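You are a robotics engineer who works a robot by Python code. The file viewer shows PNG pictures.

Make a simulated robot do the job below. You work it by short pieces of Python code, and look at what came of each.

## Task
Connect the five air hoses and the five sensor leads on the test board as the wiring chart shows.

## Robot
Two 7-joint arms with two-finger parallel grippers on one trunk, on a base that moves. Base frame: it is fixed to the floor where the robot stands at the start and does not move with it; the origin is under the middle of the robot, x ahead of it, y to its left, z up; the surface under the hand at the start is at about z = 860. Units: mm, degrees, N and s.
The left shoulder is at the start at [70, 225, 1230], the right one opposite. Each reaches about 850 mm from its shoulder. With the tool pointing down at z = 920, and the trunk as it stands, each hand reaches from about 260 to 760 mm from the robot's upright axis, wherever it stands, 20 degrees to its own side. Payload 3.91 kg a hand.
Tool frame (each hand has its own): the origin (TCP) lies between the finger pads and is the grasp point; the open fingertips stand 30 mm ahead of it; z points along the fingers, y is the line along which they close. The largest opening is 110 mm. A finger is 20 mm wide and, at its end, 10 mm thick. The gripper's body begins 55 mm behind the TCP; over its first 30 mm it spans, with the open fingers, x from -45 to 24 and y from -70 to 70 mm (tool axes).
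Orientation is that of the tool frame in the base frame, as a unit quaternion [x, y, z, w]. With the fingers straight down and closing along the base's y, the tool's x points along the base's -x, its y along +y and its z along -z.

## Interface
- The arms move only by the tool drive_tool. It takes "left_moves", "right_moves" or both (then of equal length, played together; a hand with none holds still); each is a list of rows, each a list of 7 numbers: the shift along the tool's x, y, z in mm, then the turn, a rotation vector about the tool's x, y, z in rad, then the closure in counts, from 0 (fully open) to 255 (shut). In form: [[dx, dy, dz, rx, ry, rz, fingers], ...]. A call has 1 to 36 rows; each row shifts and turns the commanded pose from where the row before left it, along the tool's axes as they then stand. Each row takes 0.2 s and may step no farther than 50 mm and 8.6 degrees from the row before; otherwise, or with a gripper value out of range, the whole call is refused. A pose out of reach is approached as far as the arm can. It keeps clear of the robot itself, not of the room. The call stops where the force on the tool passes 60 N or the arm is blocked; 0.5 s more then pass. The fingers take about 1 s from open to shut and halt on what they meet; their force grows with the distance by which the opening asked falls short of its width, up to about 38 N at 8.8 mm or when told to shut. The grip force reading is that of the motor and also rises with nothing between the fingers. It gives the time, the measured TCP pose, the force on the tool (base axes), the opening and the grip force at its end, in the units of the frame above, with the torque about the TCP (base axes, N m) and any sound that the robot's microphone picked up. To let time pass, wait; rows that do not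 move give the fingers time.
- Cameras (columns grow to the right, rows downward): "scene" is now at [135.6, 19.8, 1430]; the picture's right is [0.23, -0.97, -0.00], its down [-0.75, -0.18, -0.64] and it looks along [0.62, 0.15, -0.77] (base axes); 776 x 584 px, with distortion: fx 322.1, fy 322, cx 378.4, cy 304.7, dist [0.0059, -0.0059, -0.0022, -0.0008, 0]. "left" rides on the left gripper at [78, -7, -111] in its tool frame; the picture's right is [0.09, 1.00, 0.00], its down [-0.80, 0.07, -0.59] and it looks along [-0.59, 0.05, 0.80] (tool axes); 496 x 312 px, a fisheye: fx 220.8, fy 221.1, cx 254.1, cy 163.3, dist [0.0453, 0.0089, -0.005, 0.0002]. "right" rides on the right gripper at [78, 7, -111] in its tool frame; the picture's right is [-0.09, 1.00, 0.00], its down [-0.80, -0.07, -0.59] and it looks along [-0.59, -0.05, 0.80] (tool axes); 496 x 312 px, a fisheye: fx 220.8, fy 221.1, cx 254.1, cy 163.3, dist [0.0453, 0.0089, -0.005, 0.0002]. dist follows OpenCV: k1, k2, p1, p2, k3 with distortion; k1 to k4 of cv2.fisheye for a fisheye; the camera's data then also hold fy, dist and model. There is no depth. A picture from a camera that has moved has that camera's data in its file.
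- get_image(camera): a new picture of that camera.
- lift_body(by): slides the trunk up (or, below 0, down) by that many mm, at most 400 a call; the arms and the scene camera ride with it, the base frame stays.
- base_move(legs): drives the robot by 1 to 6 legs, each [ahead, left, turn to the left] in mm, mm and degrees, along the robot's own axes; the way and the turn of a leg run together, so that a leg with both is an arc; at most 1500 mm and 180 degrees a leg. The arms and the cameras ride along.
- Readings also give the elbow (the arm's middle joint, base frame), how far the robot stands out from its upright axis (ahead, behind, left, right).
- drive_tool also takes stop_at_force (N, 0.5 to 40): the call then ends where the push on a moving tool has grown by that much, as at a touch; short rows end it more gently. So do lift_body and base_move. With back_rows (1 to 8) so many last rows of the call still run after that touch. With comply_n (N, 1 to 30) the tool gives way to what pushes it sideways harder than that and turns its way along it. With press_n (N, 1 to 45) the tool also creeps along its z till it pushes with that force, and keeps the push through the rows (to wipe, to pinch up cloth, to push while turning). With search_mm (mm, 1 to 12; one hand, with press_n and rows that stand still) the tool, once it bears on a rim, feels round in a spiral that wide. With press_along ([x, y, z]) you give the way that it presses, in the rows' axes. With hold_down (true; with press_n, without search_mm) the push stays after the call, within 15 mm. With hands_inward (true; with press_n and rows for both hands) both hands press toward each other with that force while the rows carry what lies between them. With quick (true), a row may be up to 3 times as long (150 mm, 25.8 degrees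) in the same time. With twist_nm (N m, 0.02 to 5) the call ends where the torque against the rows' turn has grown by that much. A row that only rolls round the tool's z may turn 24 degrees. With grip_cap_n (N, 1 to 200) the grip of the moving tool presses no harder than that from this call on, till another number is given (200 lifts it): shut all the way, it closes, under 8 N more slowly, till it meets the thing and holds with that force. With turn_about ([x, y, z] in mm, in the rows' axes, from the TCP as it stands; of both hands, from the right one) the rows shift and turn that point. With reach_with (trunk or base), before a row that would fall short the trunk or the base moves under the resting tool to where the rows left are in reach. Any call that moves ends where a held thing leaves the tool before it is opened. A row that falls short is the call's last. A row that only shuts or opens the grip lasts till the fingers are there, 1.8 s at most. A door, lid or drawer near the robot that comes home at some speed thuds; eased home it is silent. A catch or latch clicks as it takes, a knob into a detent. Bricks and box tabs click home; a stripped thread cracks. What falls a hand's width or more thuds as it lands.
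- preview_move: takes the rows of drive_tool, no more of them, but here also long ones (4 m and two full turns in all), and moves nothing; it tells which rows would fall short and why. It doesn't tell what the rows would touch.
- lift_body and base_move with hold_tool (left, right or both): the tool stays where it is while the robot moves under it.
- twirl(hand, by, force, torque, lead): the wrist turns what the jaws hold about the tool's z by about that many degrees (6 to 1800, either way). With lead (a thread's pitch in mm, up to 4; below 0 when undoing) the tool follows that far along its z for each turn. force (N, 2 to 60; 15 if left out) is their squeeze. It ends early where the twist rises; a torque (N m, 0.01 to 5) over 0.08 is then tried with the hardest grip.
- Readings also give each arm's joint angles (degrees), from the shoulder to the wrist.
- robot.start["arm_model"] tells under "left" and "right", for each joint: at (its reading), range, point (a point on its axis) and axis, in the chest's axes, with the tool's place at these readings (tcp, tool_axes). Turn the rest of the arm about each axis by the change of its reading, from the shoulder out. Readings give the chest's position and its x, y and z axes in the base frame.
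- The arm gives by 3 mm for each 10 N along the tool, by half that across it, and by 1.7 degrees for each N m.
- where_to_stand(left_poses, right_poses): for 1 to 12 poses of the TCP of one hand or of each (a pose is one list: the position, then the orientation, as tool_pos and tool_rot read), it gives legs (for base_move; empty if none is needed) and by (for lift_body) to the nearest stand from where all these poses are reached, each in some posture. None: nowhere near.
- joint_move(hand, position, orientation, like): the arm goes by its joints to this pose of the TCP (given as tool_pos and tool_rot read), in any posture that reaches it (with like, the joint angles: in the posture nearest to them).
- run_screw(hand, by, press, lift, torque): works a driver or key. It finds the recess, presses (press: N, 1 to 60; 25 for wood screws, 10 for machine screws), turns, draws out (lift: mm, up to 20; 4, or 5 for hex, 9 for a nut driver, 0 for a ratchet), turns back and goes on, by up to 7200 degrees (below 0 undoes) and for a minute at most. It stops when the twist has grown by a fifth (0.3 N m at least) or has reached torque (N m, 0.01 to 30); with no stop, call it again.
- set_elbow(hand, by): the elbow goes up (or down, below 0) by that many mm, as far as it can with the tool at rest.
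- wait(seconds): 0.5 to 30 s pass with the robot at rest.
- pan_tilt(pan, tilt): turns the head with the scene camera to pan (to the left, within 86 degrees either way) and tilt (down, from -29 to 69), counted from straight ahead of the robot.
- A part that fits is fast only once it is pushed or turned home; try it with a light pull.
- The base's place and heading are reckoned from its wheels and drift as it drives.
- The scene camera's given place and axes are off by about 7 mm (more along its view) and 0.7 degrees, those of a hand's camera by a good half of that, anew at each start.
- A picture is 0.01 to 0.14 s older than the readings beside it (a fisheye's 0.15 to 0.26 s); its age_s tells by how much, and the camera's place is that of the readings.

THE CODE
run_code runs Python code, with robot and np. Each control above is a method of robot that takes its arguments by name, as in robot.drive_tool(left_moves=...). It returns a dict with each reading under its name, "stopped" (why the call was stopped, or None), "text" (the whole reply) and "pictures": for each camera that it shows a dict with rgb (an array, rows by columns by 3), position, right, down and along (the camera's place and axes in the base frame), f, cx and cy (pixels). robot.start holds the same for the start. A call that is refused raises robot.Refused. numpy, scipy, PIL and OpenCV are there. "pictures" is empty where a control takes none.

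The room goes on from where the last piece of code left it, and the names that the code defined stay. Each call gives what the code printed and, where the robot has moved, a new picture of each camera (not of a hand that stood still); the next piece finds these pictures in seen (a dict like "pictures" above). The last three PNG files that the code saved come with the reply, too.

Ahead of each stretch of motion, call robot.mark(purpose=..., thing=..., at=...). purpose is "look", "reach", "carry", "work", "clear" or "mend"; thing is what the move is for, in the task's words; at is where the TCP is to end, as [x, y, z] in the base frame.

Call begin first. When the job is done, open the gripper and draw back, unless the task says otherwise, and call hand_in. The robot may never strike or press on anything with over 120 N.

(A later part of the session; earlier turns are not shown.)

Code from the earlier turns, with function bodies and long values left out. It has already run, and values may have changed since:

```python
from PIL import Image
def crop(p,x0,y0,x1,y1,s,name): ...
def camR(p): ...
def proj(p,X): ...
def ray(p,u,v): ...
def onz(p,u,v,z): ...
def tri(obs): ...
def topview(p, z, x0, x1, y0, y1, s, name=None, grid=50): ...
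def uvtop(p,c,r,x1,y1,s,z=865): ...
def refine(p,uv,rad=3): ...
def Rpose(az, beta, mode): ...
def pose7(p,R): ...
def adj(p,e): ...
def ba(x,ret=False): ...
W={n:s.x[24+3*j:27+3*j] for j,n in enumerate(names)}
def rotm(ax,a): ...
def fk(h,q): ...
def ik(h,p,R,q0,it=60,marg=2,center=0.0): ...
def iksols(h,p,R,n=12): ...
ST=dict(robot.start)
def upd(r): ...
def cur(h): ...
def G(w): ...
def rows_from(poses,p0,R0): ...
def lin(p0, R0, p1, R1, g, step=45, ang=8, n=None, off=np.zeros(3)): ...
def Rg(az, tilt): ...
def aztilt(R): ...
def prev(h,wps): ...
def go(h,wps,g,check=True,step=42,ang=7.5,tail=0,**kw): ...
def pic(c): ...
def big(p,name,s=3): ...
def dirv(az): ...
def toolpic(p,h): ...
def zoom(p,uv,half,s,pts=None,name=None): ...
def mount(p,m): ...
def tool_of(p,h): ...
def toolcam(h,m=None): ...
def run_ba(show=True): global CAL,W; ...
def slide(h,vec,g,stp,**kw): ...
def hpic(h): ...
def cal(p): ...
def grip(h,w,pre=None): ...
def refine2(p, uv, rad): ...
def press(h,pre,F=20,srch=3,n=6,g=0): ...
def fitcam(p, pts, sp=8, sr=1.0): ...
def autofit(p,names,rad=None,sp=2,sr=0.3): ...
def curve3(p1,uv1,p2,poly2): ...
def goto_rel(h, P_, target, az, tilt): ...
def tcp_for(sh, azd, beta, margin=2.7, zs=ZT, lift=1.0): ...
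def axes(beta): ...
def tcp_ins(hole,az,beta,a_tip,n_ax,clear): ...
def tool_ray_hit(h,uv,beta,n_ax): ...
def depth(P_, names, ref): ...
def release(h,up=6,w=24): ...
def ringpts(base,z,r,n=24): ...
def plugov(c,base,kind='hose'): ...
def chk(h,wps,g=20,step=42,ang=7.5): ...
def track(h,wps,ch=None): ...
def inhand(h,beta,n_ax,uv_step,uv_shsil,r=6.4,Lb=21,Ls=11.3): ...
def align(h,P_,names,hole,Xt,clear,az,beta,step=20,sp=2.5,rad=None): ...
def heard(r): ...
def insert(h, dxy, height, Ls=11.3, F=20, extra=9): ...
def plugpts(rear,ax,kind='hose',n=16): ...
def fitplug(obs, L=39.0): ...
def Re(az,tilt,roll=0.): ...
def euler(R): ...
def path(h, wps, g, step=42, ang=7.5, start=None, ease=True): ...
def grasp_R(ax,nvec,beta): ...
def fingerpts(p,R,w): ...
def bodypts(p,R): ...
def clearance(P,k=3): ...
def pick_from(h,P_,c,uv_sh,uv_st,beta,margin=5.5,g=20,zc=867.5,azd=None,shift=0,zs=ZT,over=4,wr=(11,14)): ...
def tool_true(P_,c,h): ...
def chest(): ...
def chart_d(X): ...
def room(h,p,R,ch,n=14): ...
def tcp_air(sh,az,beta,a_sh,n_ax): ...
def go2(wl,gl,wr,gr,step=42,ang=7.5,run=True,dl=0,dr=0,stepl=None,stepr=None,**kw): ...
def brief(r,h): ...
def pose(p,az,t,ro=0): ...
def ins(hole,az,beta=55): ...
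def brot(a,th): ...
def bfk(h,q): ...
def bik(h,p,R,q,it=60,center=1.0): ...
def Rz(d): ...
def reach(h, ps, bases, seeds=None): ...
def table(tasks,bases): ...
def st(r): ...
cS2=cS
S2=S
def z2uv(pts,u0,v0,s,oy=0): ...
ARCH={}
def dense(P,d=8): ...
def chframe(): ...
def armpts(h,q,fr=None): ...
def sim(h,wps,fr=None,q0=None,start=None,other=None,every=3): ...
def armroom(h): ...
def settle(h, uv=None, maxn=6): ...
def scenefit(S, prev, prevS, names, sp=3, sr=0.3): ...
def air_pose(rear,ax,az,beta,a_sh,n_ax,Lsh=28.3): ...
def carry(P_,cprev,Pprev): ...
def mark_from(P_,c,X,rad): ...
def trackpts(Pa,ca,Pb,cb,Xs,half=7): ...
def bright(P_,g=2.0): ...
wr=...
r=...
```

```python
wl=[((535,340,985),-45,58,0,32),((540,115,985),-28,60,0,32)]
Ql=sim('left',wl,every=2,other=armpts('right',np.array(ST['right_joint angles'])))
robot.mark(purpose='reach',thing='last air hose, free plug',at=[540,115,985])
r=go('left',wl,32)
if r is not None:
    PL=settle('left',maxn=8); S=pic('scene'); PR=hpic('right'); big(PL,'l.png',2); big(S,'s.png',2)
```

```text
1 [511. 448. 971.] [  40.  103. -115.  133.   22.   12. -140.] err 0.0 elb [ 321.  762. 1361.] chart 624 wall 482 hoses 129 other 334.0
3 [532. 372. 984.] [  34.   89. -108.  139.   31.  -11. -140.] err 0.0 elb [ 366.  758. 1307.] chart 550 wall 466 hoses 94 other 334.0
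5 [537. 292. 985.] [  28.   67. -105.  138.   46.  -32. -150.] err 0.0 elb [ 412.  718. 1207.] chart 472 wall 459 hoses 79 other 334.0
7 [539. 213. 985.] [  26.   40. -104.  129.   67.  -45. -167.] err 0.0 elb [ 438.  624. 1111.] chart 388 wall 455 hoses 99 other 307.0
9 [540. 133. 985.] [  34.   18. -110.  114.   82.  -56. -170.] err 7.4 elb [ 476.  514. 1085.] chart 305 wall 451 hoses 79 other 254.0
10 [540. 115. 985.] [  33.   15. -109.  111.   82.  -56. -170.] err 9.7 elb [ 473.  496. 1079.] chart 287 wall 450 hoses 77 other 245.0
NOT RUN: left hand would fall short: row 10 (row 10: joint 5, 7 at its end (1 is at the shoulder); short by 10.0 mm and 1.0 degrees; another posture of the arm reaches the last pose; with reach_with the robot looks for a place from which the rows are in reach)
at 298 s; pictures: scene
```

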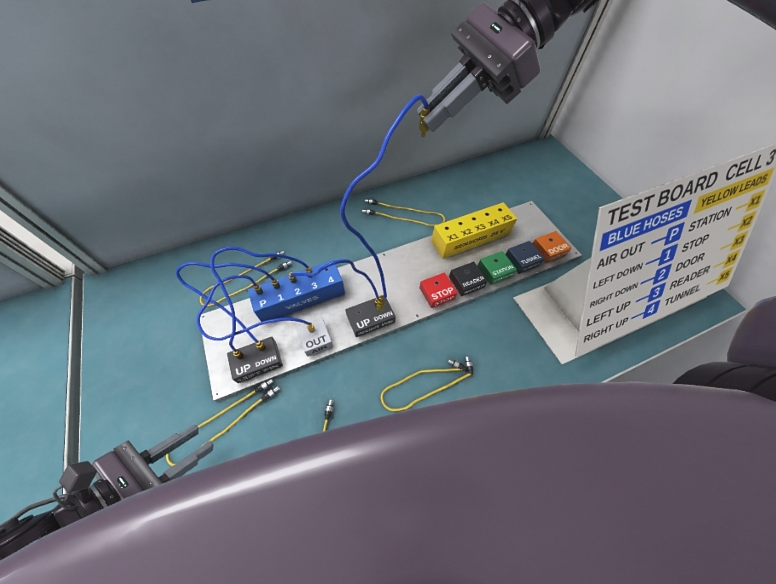

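```python
def solve(h,ps,q0,center=1.0,fr=None):
    ch,Rc=fr or chframe(); p,R=np.array(ps[0],float),Re(*ps[1:]); q,e=bik(h,(Rc.T@(p-ch))[None],(Rc.T@R)[None],np.array([q0],float),80,center); return q[0],e[0]
def jsim(h,q1,q0=None,other=None,n=8):
    q0=np.array(ST[h+'_joint angles'] if q0 is None else q0); ch,Rc=chframe(); AR=np.vstack([dense(a) for a in ARCH.values()])
    for t in np.linspace(0,1,n+1)[1:]:
        q=q0+(q1-q0)*t; x,R,P,A=fk(h,q); Ap=armpts(h,q); da=(np.linalg.norm(Ap[:,None,:3]-AR[None],axis=2)-Ap[:,None,3]).min()
        do=np.nan if other is None else (np.linalg.norm(Ap[:,None,:3]-other[None,:,:3],axis=2)-Ap[:,None,3]-other[None,:,3]).min()
        print(np.round(Rc@x+ch),np.round(euler(Rc@R)),'elb',np.round(Rc@P[3]+ch),'low',round((Ap[:,2]-Ap[:,3]).min()),'hoses',round(da),'chart',round((chart_d(Ap[:,:3])-Ap[:,3]).min()),'other',np.round(do))
ARCH['LU']=np.array([[761,219,960],[775,260,1040],[770,330,1090],[700,385,1085],[655,405,1030],[645,409,930]],float)
for q0 in([61,4,-113,97,-10,-82,-63],[70,15,-125,110,10,-70,-80]):
    q1,e=solve('left',((540,115,990),-30,58),q0); print(np.round(q1),e)
jsim('left',q1)
for ps in [((590,70,975),-30,58),(ins('RU',-25),-25,58)]:
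    print(np.round(solve('left',ps,q1,0.3)[0]))
```

```text
[  73.   10. -117.  118.  -35.  -86.  -38.] 3.1254953231337667e-13
[  74.   10. -121.  119.  -20.  -86.  -49.] 2.667002131678194e-13
[510. 453. 918.] [-49.  51. -13.] elb [ 339.  763. 1331.] low 889 hoses 116 chart 629 other nan
[523. 402. 890.] [-43.  43. -18.] elb [ 391.  751. 1295.] low 859 hoses 89 chart 579 other nan
[533. 352. 874.] [-40.  36. -17.] elb [ 444.  725. 1266.] low 842 hoses 64 chart 530 other nan
[542. 303. 871.] [-39.  32. -13.] elb [ 492.  687. 1244.] low 837 hoses 50 chart 483 other nan
[550. 256. 880.] [-37.  33.  -8.] elb [ 534.  638. 1231.] low 847 hoses 69 chart 428 other nan
[555. 208. 903.] [-36.  37.  -2.] elb [ 567.  581. 1227.] low 872 hoses 62 chart 376 other nan
[553. 161. 940.] [-34.  46.   1.] elb [ 588.  518. 1231.] low 911 hoses 81 chart 328 other nan
[540. 115. 990.] [-30.  58.  -0.] elb [ 597.  453. 1240.] low 964 hoses 82 chart 285 other nan
[  75.    6. -118.  107.  -20.  -76.  -51.]
[  85.    8. -137.  109.  -12.  -74.  -37.]
at 298 s; pictures: none, as the robot has not moved
```

```python
wl=[((550,340,990),-52,56,0,32),((555,140,990),-42,56,0,32)]
Ql=sim('left',wl+[((600,75,975),-40,58),((590,150,975),-36,58),(ins('RU',-34)+[0,0,20],-34,58),(ins('RU',-34),-34,58)],every=2)
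print(robot.preview_move(left_moves=rows_from(path('left',wl+[((600,75,975),-40,58),((590,150,975),-36,58),(ins('RU',-34)+[0,0,20],-34,58),(ins('RU',-34),-34,58)],32),*cur('left')))['text'])
```

```text
1 [518. 450. 973.] [  42.  104. -112.  132.   16.   14. -139.] err 0.0 elb [ 317.  762. 1365.] chart 626 wall 472 hoses 106 other nan
3 [545. 376. 988.] [  39.   93. -104.  138.   17.   -7. -135.] err 0.0 elb [ 357.  760. 1324.] chart 553 wall 449 hoses 83 other nan
5 [551. 295. 990.] [  36.   74. -100.  138.   23.  -28. -137.] err 0.0 elb [ 410.  735. 1247.] chart 473 wall 446 hoses 63 other nan
7 [553. 215. 990.] [  34.   53. -100.  133.   34.  -45. -144.] err 0.0 elb [ 454.  669. 1165.] chart 394 wall 444 hoses 86 other nan
9 [556. 134. 990.] [  41.   32. -105.  122.   44.  -58. -146.] err 0.0 elb [ 501.  575. 1126.] chart 314 wall 440 hoses 68 other nan
11 [599.  80. 975.] [  45.   22. -102.  109.   34.  -58. -132.] err 0.0 elb [ 521.  526. 1126.] chart 261 wall 396 hoses 42 other nan
13 [598. 155. 972.] [  49.   32. -112.  117.   47.  -58. -135.] err 0.0 elb [ 526.  574. 1153.] chart 331 wall 397 hoses 38 other nan
15 [629. 162. 933.] [  47.   33. -109.  109.   39.  -52. -128.] err 0.0 elb [ 517.  580. 1146.] chart 337 wall 365 hoses 31 other nan
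every row is in reach
at 302 s; pictures: scene
```

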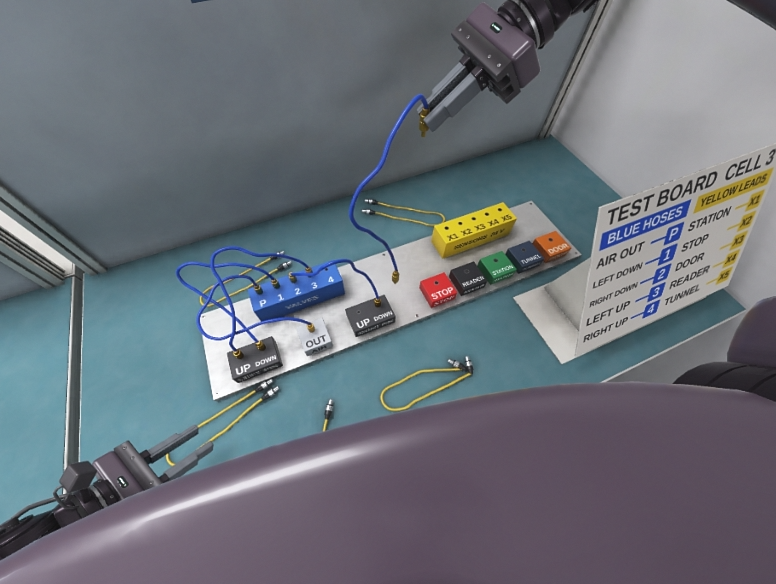

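```python
robot.mark(purpose='reach',thing='last air hose, free plug',at=[560,120,1000])
wl=[((550,340,990),-52,56,0,32),((560,120,1000),-42,56,0,32)]
r=go('left',wl,32)
PL=settle('left',maxn=8); S=pic('scene'); PR=hpic('right'); big(PL,'l.png',2); big(S,'s.png',2)
```

```text
t=305.3 left p=[ 561.8  120.  1000. ] az=-42.1 tilt=55.6 roll=0.2 F=[0.0, 0.2, 0.5] w=32.4 gf=0.0 q=[51.2, 28.9, -110.8, 121.9, 39.6, -62.9, -134.1] elbow=[530.3, 556.1, 1158.0] stop=None
moving px 24308
moving px 34490
moving px 7153
moving px 622
moving px 460
moving px 237
moving px 203
moving px 0
at 312 s; pictures: scene, left, l.png, s.png
```

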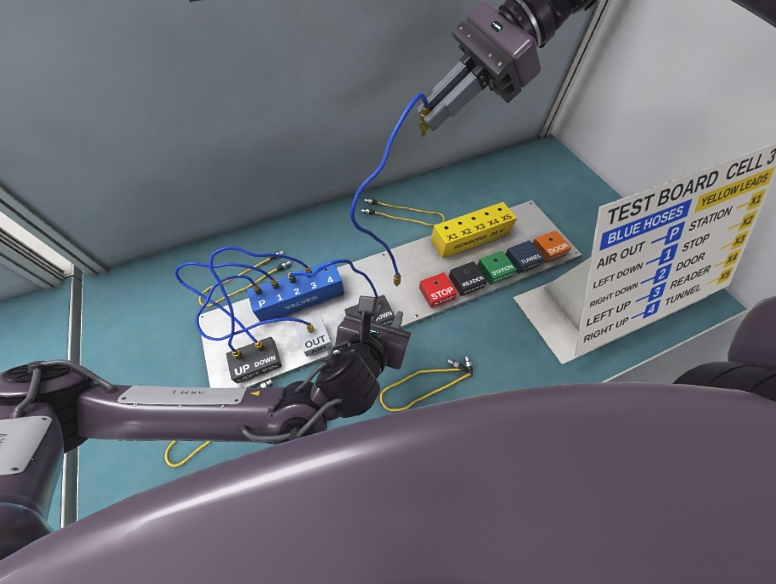

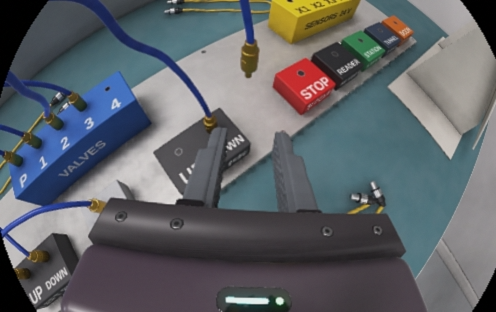

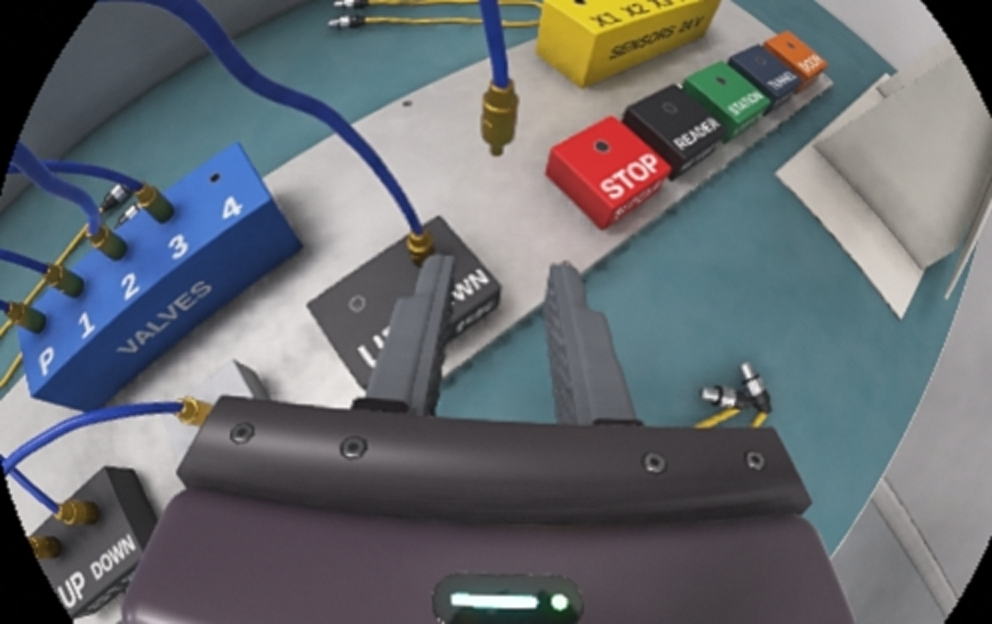

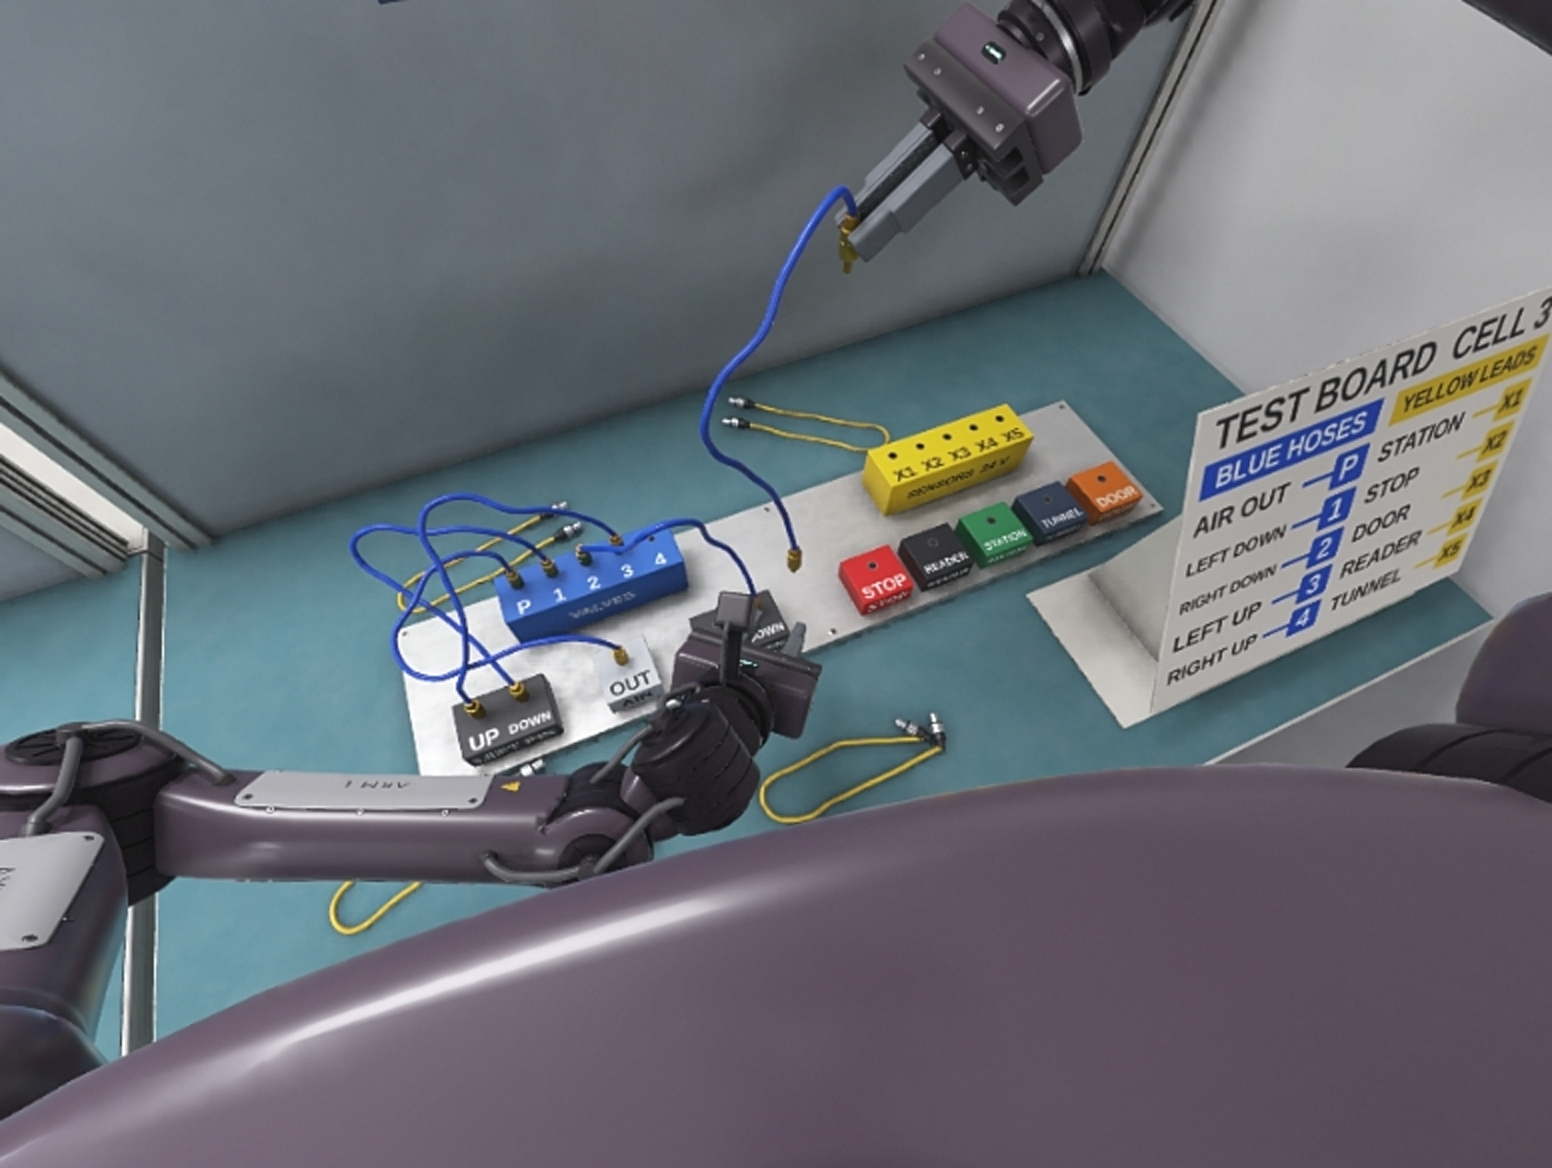

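```python
cS=scenefit(S,cS2,S2,['4','X1','X2','X3','X4','X5','STOP','STATION','TUNNEL','DOOR','sFM','sBM','sBL'])
cL=autofit(cal(PL),['4','RU','STOP','READER','STATION','sBM'],sp=4,sr=0.3); cL=autofit(cL,['4','RU','STOP','READER','STATION','sBM'],sp=2,sr=0.2)
cR=autofit(cal(PR),['4','sBL','sFL'],sp=4,sr=0.2,rad=3)
print(tool_true(PL,cL,'left')[0]-cur('left')[0])
Image.fromarray(np.hstack([zoom(PL,(249,59),24,16),zoom(S,(397,279),16,24)])).save('z.png'); crop(PR,170,20,330,220,5,'r.png')
```

```text
cam fix [ 0.78  1.41 -3.99 -0.29  0.03  0.05] res [0.6, 0.1, 0.3, 0.2, 0.1, 0.1, 0.3, 0.1, 0.1, 0.2, 0.6, 2.0, 0.1]
  cam fix [ 0.13  1.29 -0.5  -0.1   0.01 -0.01] res [0.5, 0.2, 0.3, 0.2, 0.1, 0.1, 0.2, 0.1, 0.1, 0.3, 0.5, 1.9, 0.0]
  cam fix [3.44 0.72 0.63 0.05 0.21 0.13] res [0.4, 0.1, 0.1, 0.1, 0.2, 2.1]
  cam fix [-0.2  -0.04  0.19  0.02 -0.04  0.02] res [0.2, 0.1, 0.1, 0.1, 0.1, 0.1]
  cam fix [ 0.11 -0.95  5.36  0.07  0.03  0.03] res [0.1, 0.1, 0.4]
[ 2.72303519  1.7528001  -0.06904417]
at 312 s; pictures: z.png, r.png
```

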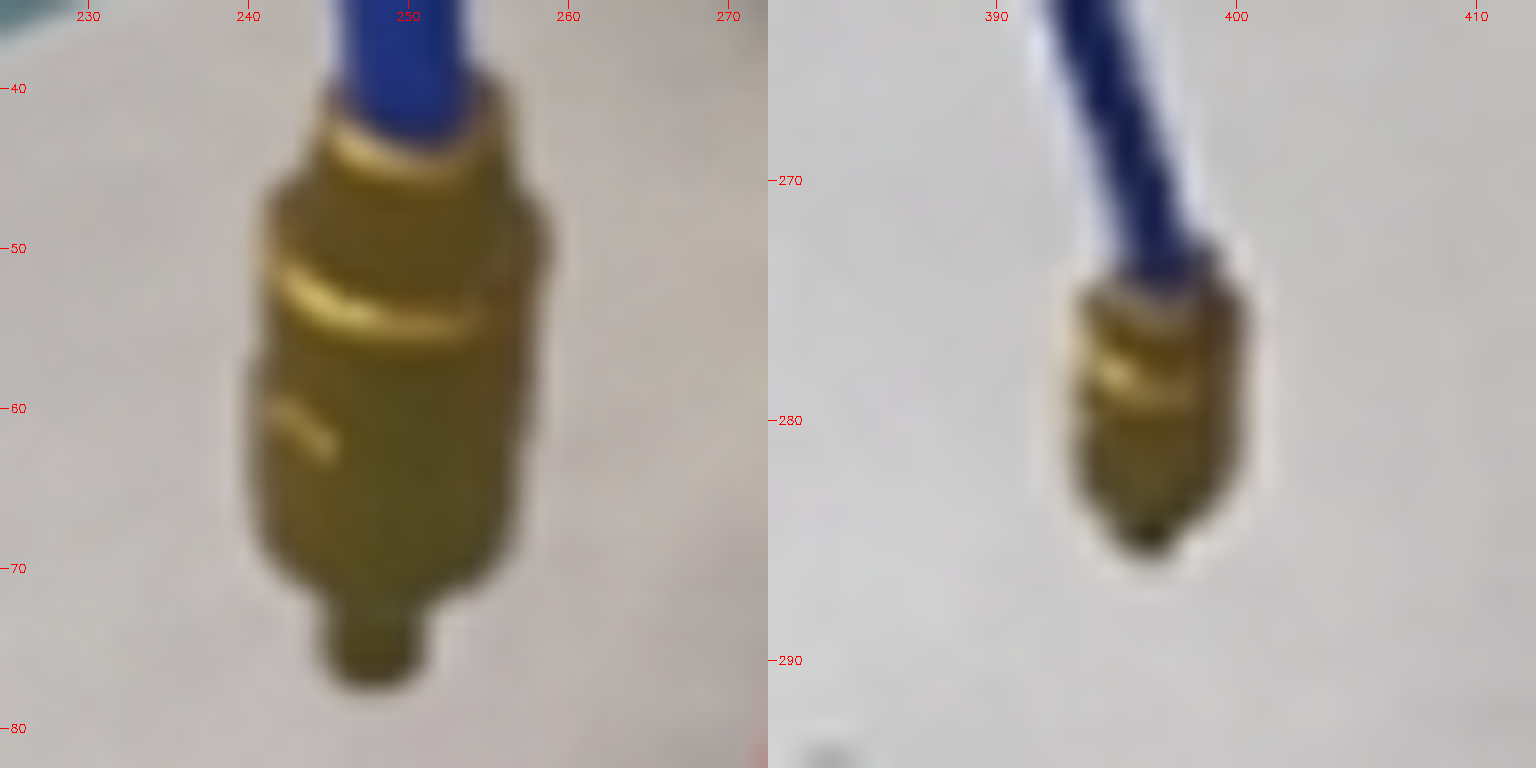

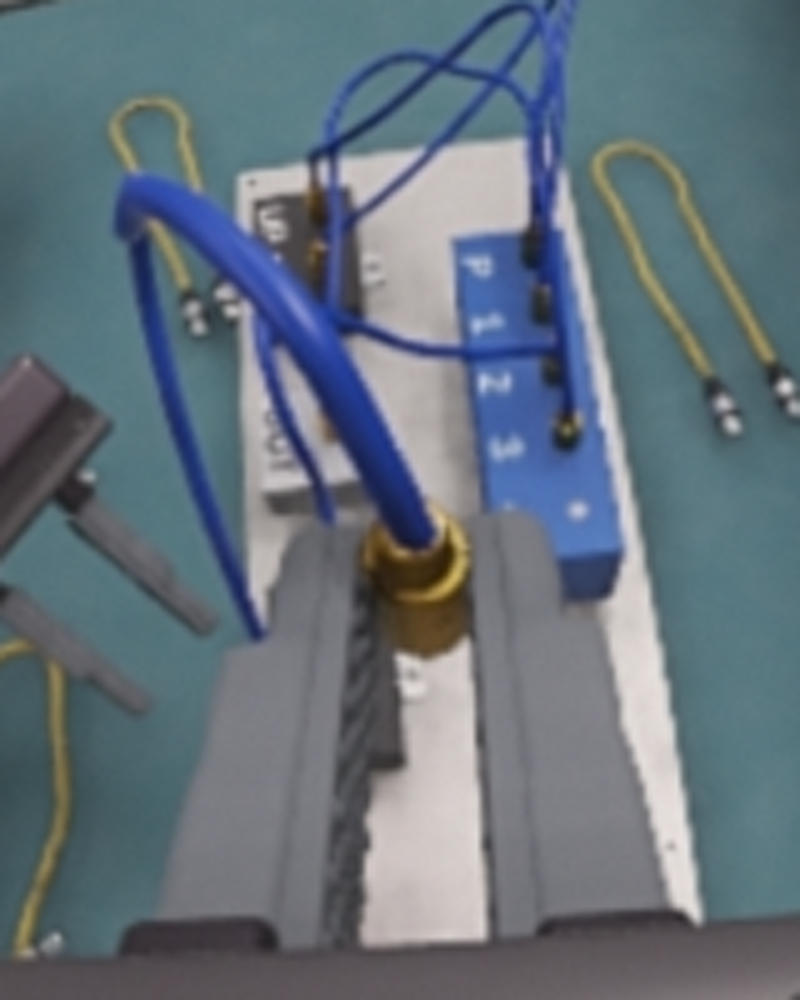

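```python
obs=[(cL,0,250.7,42.2),(cL,7.6,250.0,50.3),(cL,28.5,248.6,66.8),(cL,39.6,247.8,75.5),(cS,0,397.1,274.3),(cS,7.6,396.9,276.4),(cS,28.5,396.6,281.8),(cS,39.6,396.3,284.6)]
rear,ax=fitplug(obs); print(ax)
sc=[(u/2,v/2) for u,v in[(850,205),(838,190),(810,225),(785,280),(765,330),(735,365),(712,400),(706,435),(720,460),(755,480),(782,510),(793,545)]]
rp=z2uv([(410,520),(330,350),(230,230),(160,190),(128,210),(145,280),(175,420),(215,540),(255,630)],170,20,5)
for uv in sc: print(curve3(cS,uv,cR,rp))
tg,e=air_pose(rear,np.array([0,0,-1.]),-36,58,29.3,-20.5); print(tg,e,'camera at',tg+Re(*e)@np.array([78,-7,-111]))
```

```text
free length 40.0 rear [ 631.8   67.8 1019.3] az -37.6 pitch -86.1 res [ 0.1  0.4  0.1 -0.5 -0.   0.5  0.1 -0.1 -0.2 -0.1 -0.1 -0.2 -0.2 -0.1
 -0.  -0.2 -0. ]
[ 0.05424218 -0.0417962  -0.99765268]
(array([ 692.,   16., 1288.]), np.float64(0.5))
(array([ 666.,   40., 1315.]), np.float64(0.3))
(array([ 664.,   57., 1300.]), np.float64(0.1))
(array([ 677.,   66., 1260.]), np.float64(0.1))
(array([ 647.,   93., 1252.]), np.float64(0.3))
(array([ 640.,  116., 1239.]), np.float64(0.2))
(array([ 663.,  126., 1194.]), np.float64(0.2))
(array([ 672.,  130., 1153.]), np.float64(0.2))
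(array([ 626.,  135., 1174.]), np.float64(0.1))
(array([ 628.,  108., 1138.]), np.float64(0.3))
(array([ 632.,   82., 1084.]), np.float64(0.2))
(array([ 616.,   77., 1050.]), np.float64(10.1))
[ 615.19073319   79.83020115 1020.27837228] [np.float64(-36.0), np.float64(58.00000000000001), np.float64(-1.5029144369950955e-15)] camera at [ 576.58942709  116.52816752 1145.24716211]
at 312 s; pictures: none, as the robot has not moved
```

```python
tg,e=air_pose(rear,ax,-36,58,29.3,-20.5); off=cur('left')[0]-tool_true(PL,cL,'left')[0]; print(tg,e,off)
robot.mark(purpose='reach',thing='last air hose, free plug',at=[float(v) for v in np.round(tg)])
PLb,cLb=PL,cL
r=go('left',[(tg+off-17*dirv(-36),*e)],32,step=25,tail=1)
PL=hpic('left'); cL=autofit(carry(PL,cLb,PLb),['4','RU','STOP','READER','STATION','sBM'],sp=2,sr=0.2)
zoom(PL,proj(cL,rear+18*ax),32,12,proj(cL,plugpts(rear,ax)),'z.png');
```

```text
[ 615.17379352   79.84153819 1018.87280173] [np.float64(-35.792080025332496), np.float64(61.92476635160693), np.float64(-0.23564836889148402)] [-2.72303519 -1.7528001   0.06904417]
t=313.1 left p=[ 600.2   89.7 1016.7] az=-35.7 tilt=62.1 roll=-0.3 F=[-0.2, 0.1, -0.4] w=32.4 gf=0.0 q=[55.2, 20.1, -112.4, 113.7, 50.6, -65.1, -135.7] elbow=[552.2, 509.7, 1162.5] stop=None
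  cam fix [-1.11  0.47 -0.1   0.13 -0.08  0.11] res [0.4, 1.6, 0.4, 0.1, 0.1, 0.1]
at 313 s; pictures: scene, left, z.png
```

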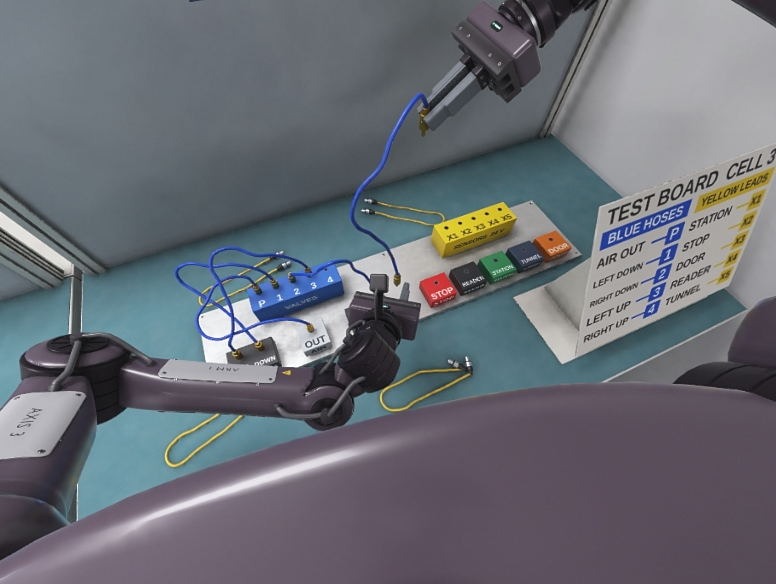

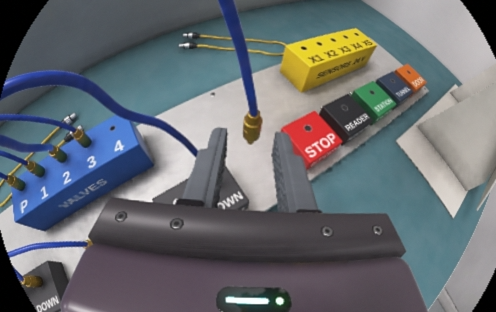

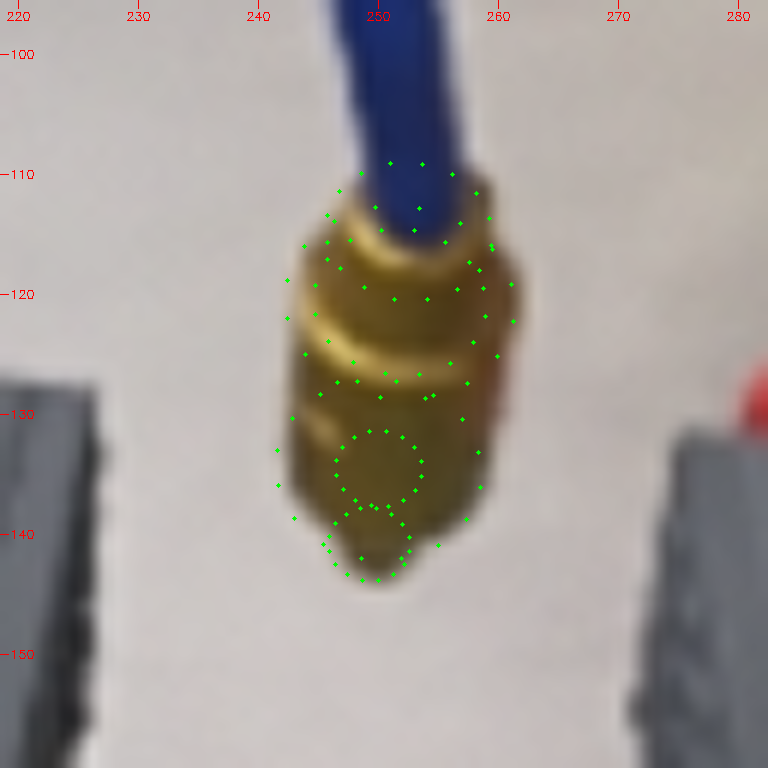

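```python
obs=[(cLb,0,250.7,42.2),(cLb,7.6,250.0,50.3),(cLb,28.5,248.6,66.8),(cLb,39.6,247.8,75.5),(cS,0,397.1,274.3),(cS,7.6,396.9,276.4),(cS,28.5,396.6,281.8),(cS,39.6,396.3,284.6),(cL,0,253.5,113.3),(cL,7.6,252.6,119.6),(cL,28.5,250.7,134.3),(cL,39.6,250.1,141.3)]
rear,ax=fitplug(obs); print(ax)
tg,e=air_pose(rear,ax,-36,58,29.3,-20.5); off=cur('left')[0]-tool_true(PL,cL,'left')[0]; print(tg,e,off)
PLc,cLc=PL,cL
r=go('left',[(tg+off,*e)],30,step=22,tail=1)
PLa=hpic('left')
r=upd(robot.drive_tool(left_moves=[[0,0,0,0,0,0,255.]]*2)); brief(r,'left')
PL=hpic('left')
Image.fromarray(np.hstack([zoom(PLa,(250,145),24,16),zoom(PL,(250,145),24,16)])).save('z.png')
cLa=autofit(carry(PLa,cLc,PLc),['4','STOP','READER','STATION','sBM','X1'],sp=2,sr=0.2); p,R=tool_true(PLa,cLa,'left'); a,n=axes(58)
Xl=R.T@(rear+7.6*ax-p); axl=R.T@ax; print('step a,n,y',Xl@a,Xl@n,Xl[1],'axis n,y',np.degrees(axl@n),np.degrees(axl[1]))
```

```text
free length 39.0 rear [ 633.2   66.3 1017.8] az -38.8 pitch -87.7 res [ 0.3  0.1  0.4 -0.7  0.2  0.6  0.4  0.2  0.2 -0.5  0.2 -0.5  0.1 -0.2
  0.2 -0.1 -0.4  0.4 -0.3  0.2 -0.2  0.  -0.4 -0.4  0. ]
[ 0.03107176 -0.02495767 -0.99920551]
[ 616.62884739   78.35644661 1018.01676671] [np.float64(-35.806359780812706), np.float64(60.281208463427475), np.float64(-0.22296706691039916)] [-1.30082345 -0.65257699 -1.51518147]
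t=314.0 left p=[ 615.6   76.1 1017. ] az=-35.4 tilt=60.4 roll=-0.6 F=[0.2, 0.2, 0.3] w=30.2 gf=0.1 q=[51.3, 20.8, -104.0, 111.8, 38.7, -64.6, -131.7] elbow=[541.0, 516.8, 1145.9] stop=None
t=314.8 left p=[ 613.8   75.6 1017. ] az=-35.5 tilt=60.1 roll=-0.4 F=[0.9, 0.0, -0.5] w=12.4 gf=38.0 q=[51.2, 20.7, -103.9, 111.7, 38.6, -64.7, -131.7] elbow=[539.3, 514.2, 1150.6] stop=None
  cam fix [-0.84 -0.51  1.89 -0.17 -0.09  0.02] res [0.6, 0.3, 0.1, 0.1, 0.6, 0.2]
step a,n,y 9.778309603911602 -21.318120921290184 0.08671418487072279 axis n,y -0.004195011576697691 -0.05834252765908905
at 315 s; pictures: scene, left, z.png
```

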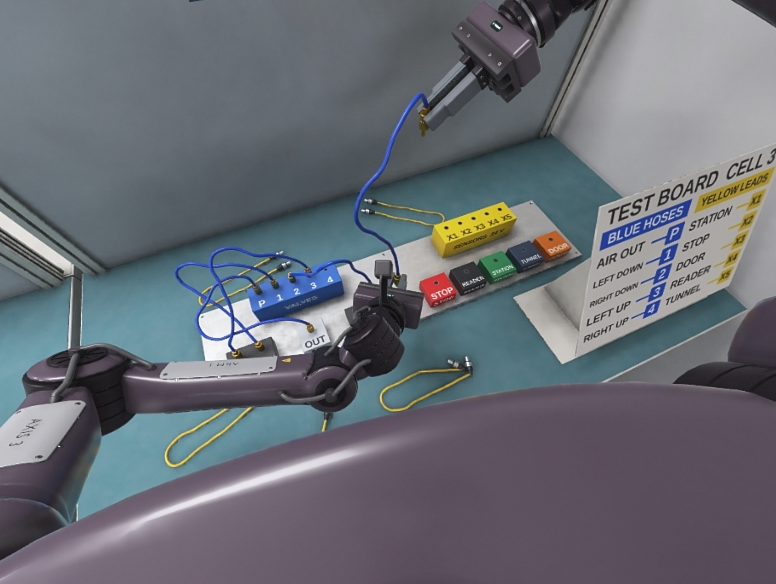

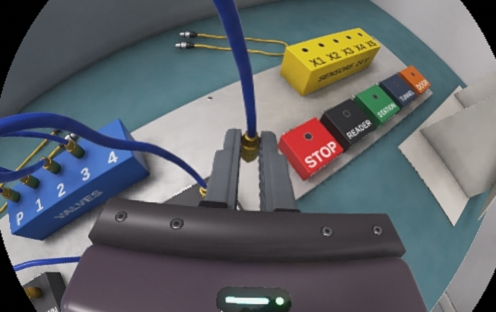

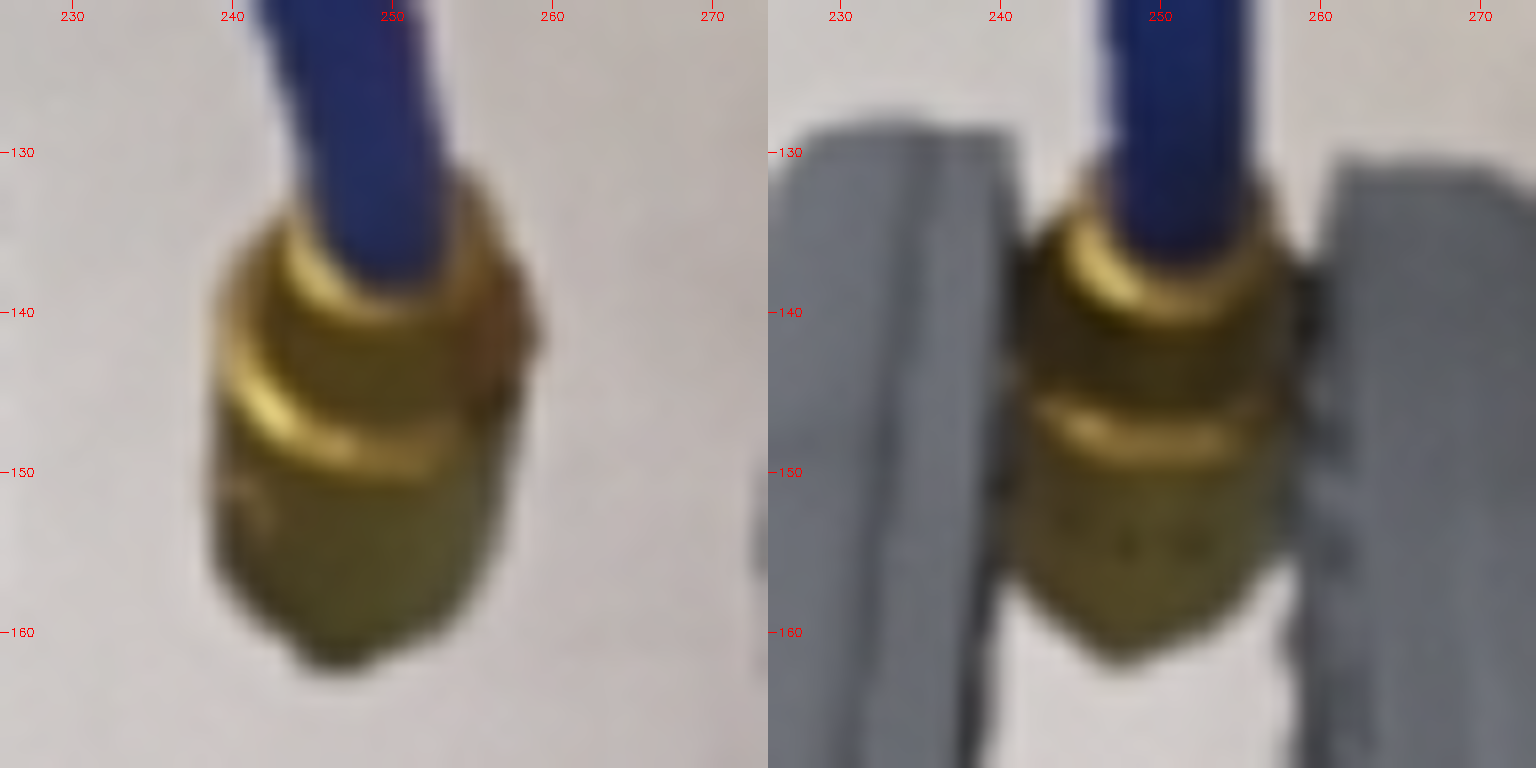

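```python
def inhand2(h,uv_step,uv_tipedge,n0,beta0,Lst=32.0,rt=2.9):
    # step centre on its ray at depth n0; lean from the tip's near edge
    Xst=tool_ray_hit(h,uv_step,beta0,n0)[0]; tc=toolcam(h); best=None
    for b in np.arange(beta0-12,beta0+12,0.25):
        a,n=axes(b); v=proj(tc,Xst+Lst*a+rt*n)[1]
        if best is None or abs(v-uv_tipedge[1])<best[0]: best=(abs(v-uv_tipedge[1]),b)
    b=best[1]; a,n=axes(b); Xt=Xst+Lst*a; Xt[1]=0.5*(Xt[1]+tool_ray_hit(h,uv_tipedge,b,Xt@n+rt)[0][1])
    print('beta',b,'step a',round(Xst@a,1),'n',round(Xst@n,1),'y',np.round([Xst[1],Xt[1]],1)); return Xt,b
print(inhand2('right',(252.8,138.3),(256.3,161.3),-21.4,60)[1],inhand2('right',(253.2,140.2),(256.3,164.0),-19.4,60)[1])
XtL,bL=inhand2('left',(250.0,140.8),(247.6,162.3),-21.3,58)
off=np.array([-1.5,-1,-1.]); tg=W['RU']+[0,0,9]-Rg(-34,bL)@XtL
wl=[((592,110,995),-35,bL),((602,168,970),-34,bL),(tg+off,-34,bL)]; wr=[((705,-14,1190),88,54)]
Qr=sim('right',wr); Ql=sim('left',wl,other=[armpts('right',q) for q in Qr],every=2)
robot.mark(purpose='carry',thing='last air hose to RIGHT UP',at=[float(v) for v in np.round(tg)])
r=go2(wl,0,wr,0,step=26,stepr=20)
PL=hpic('left'); S=pic('scene'); c_=carry(PL,cLa,PLa)
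big(PL,'l.png',2); zoom(PL,(250,150),32,12,proj(c_,W['RU']),'z.png');
```

```text
beta 58.5 step a 10.9 n -21.1 y [-0.3 -0.4]
beta 59.75 step a 9.4 n -19.4 y [-0.1 -0.3]
58.5 59.75
beta 58.5 step a 9.0 n -21.4 y [0.3 0.4]
2 [ 703.  -14. 1204.] [ 110.   56. -110.   86.  -53.   58. -136.] err 0.0 elb [ 378. -245. 1384.] chart 132 wall 261 hoses 183 other nan
3 [ 705.  -14. 1190.] [ 108.   55. -110.   86.  -52.   58. -137.] err 0.0 elb [ 380. -245. 1379.] chart 123 wall 259 hoses 176 other nan
1 [592. 119. 991.] [  57.   23. -117.  116.   49.  -66. -130.] err 0.0 elb [ 560.  526. 1168.] chart 294 wall 402 hoses 31 other 201.0
3 [615. 166. 960.] [  54.   33. -117.  116.   46.  -57. -129.] err 0.0 elb [ 542.  575. 1168.] chart 341 wall 379 hoses 33 other 216.0
4 [628. 161. 952.] [  52.   33. -113.  113.   41.  -55. -126.] err 0.0 elb [ 538.  576. 1163.] chart 336 wall 366 hoses 26 other 209.0
7 every row is in reach
t=317.4 left p=[630.  162.1 953.5] az=-34.0 tilt=58.6 roll=0.0 F=[0.6, -0.8, -0.6] w=12.4 gf=37.6 q=[52.0, 33.4, -112.8, 112.9, 40.8, -54.5, -126.0] elbow=[532.0, 579.4, 1163.7] stop=None
t=317.4 right p=[ 704.9  -11.7 1192. ] az=88.0 tilt=54.1 roll=-0.2 F=[0.1, 0.5, -0.4] w=12.3 gf=38.4 q=[105.9, 55.4, -106.6, 85.2, -54.2, 56.7, -138.5] elbow=[377.5, -242.2, 1376.2] stop=None
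at 317 s; pictures: scene, right, left, l.png, z.png
```

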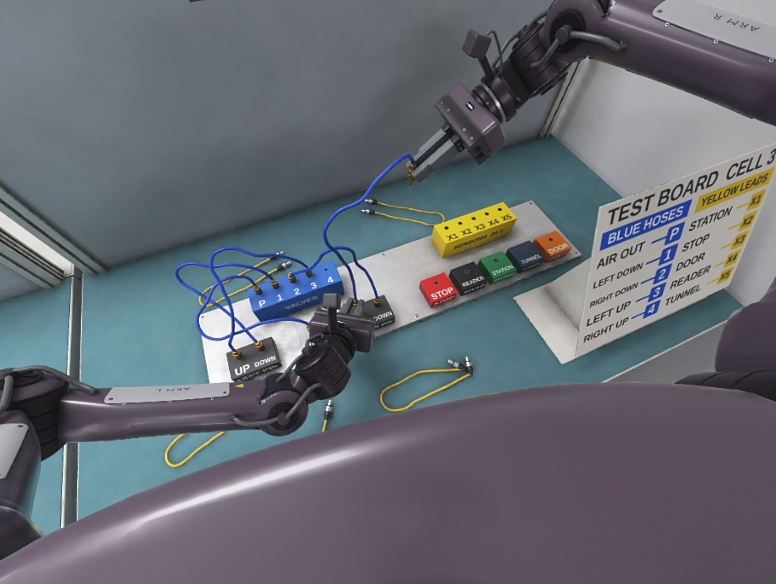

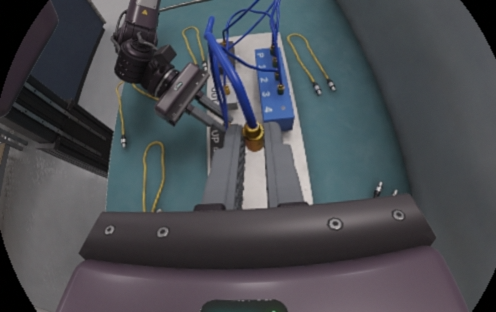

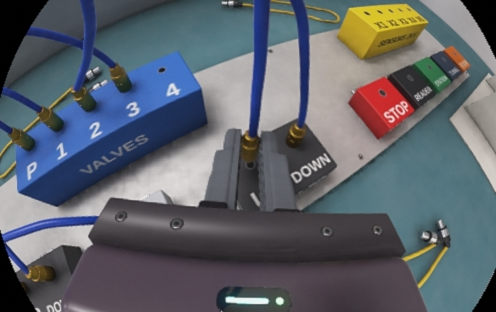

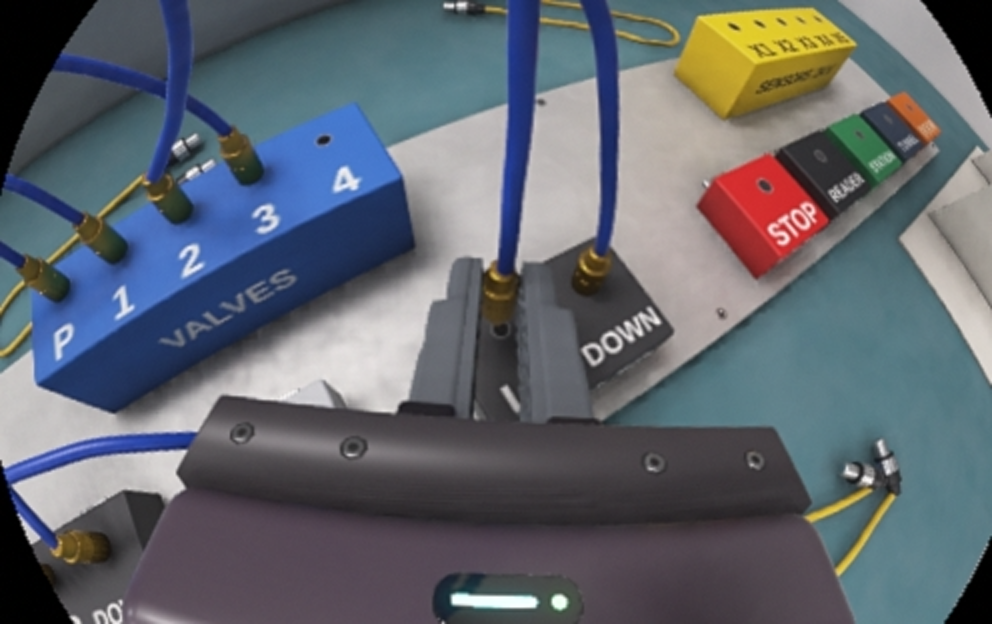

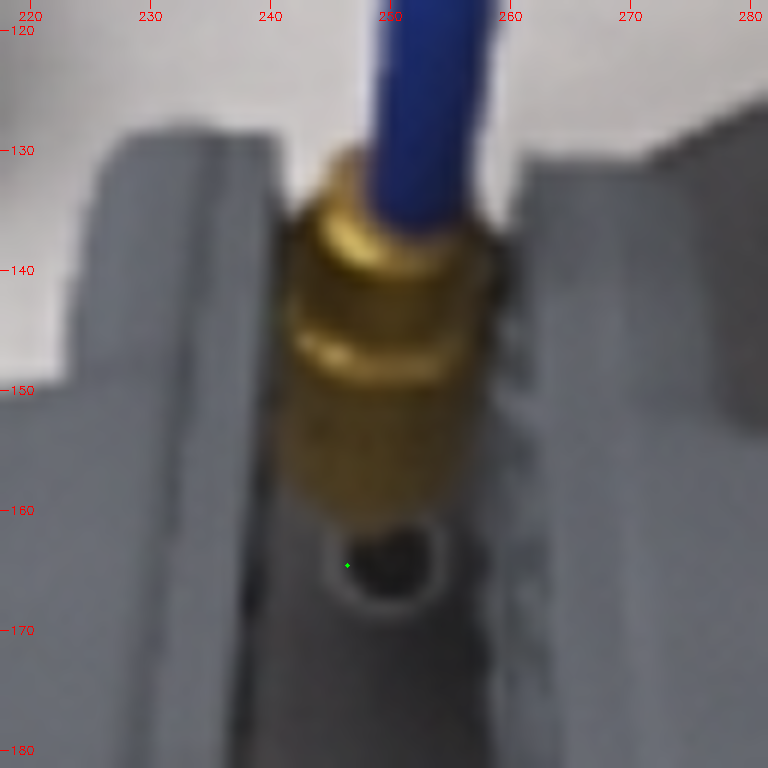

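```python
pts=[(W['RU'],249.8,164.0)]+[(W[k],*refine2(PL,proj(c_,W[k])+[1.2,0],rr)) for k,rr in(('4',6),('STOP',6),('sBM',3),('sFM',3),('X1',4))]
cL=fitcam(c_,pts,sp=2.5,sr=0.25); p,R=tool_true(PL,cL,'left'); e=p+R@XtL-W['RU']; print('tip-hole',e,p-cur('left')[0])
assert np.hypot(*e[:2])<4.5 and 5<e[2]<14
robot.mark(purpose='work',thing='last air hose into RIGHT UP',at=[629,160,930])
ok=insert('left',-e[:2],e[2]); print(ok)
```

```text
cam fix [ 1.99  1.62 -3.77  0.03 -0.06  0.02] res [0.1, 0.2, 0.2, 1.2, 0.7, 0.1]
tip-hole [ 1.44807433  1.8170605  10.16468712] [1.03853386 1.74276151 0.49660626]
t=319.7 left p=[627.7 159.8 936.6] az=-33.7 tilt=58.9 roll=-0.3 F=[-0.6, 0.2, 4.5] w=12.4 gf=38.4 q=[50.7, 32.0, -113.7, 109.8, 42.0, -52.6, -125.6] elbow=[527.8, 576.2, 1160.0] stop=None
tip depth 6.7
t=322.2 left p=[626.9 160.5 931.2] az=-33.8 tilt=59.6 roll=0.1 F=[-0.7, 0.2, 1.6] w=12.2 gf=38.3 q=[50.1, 31.0, -114.9, 108.2, 44.9, -51.7, -127.0] elbow=[526.9, 567.9, 1153.8] stop=stopped in row 8 (left hand): the force on the tool changed by as much as was asked; the commanded pose now lies on the row's line, as far along as the tool got
   > heard: snap
   > stopped in row 8 (left hand): the force on the tool changed by as much as was asked; the commanded pose now lies on the row's line, as far along as the tool got
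tip depth 12.1
True
at 322 s; pictures: scene, left
```

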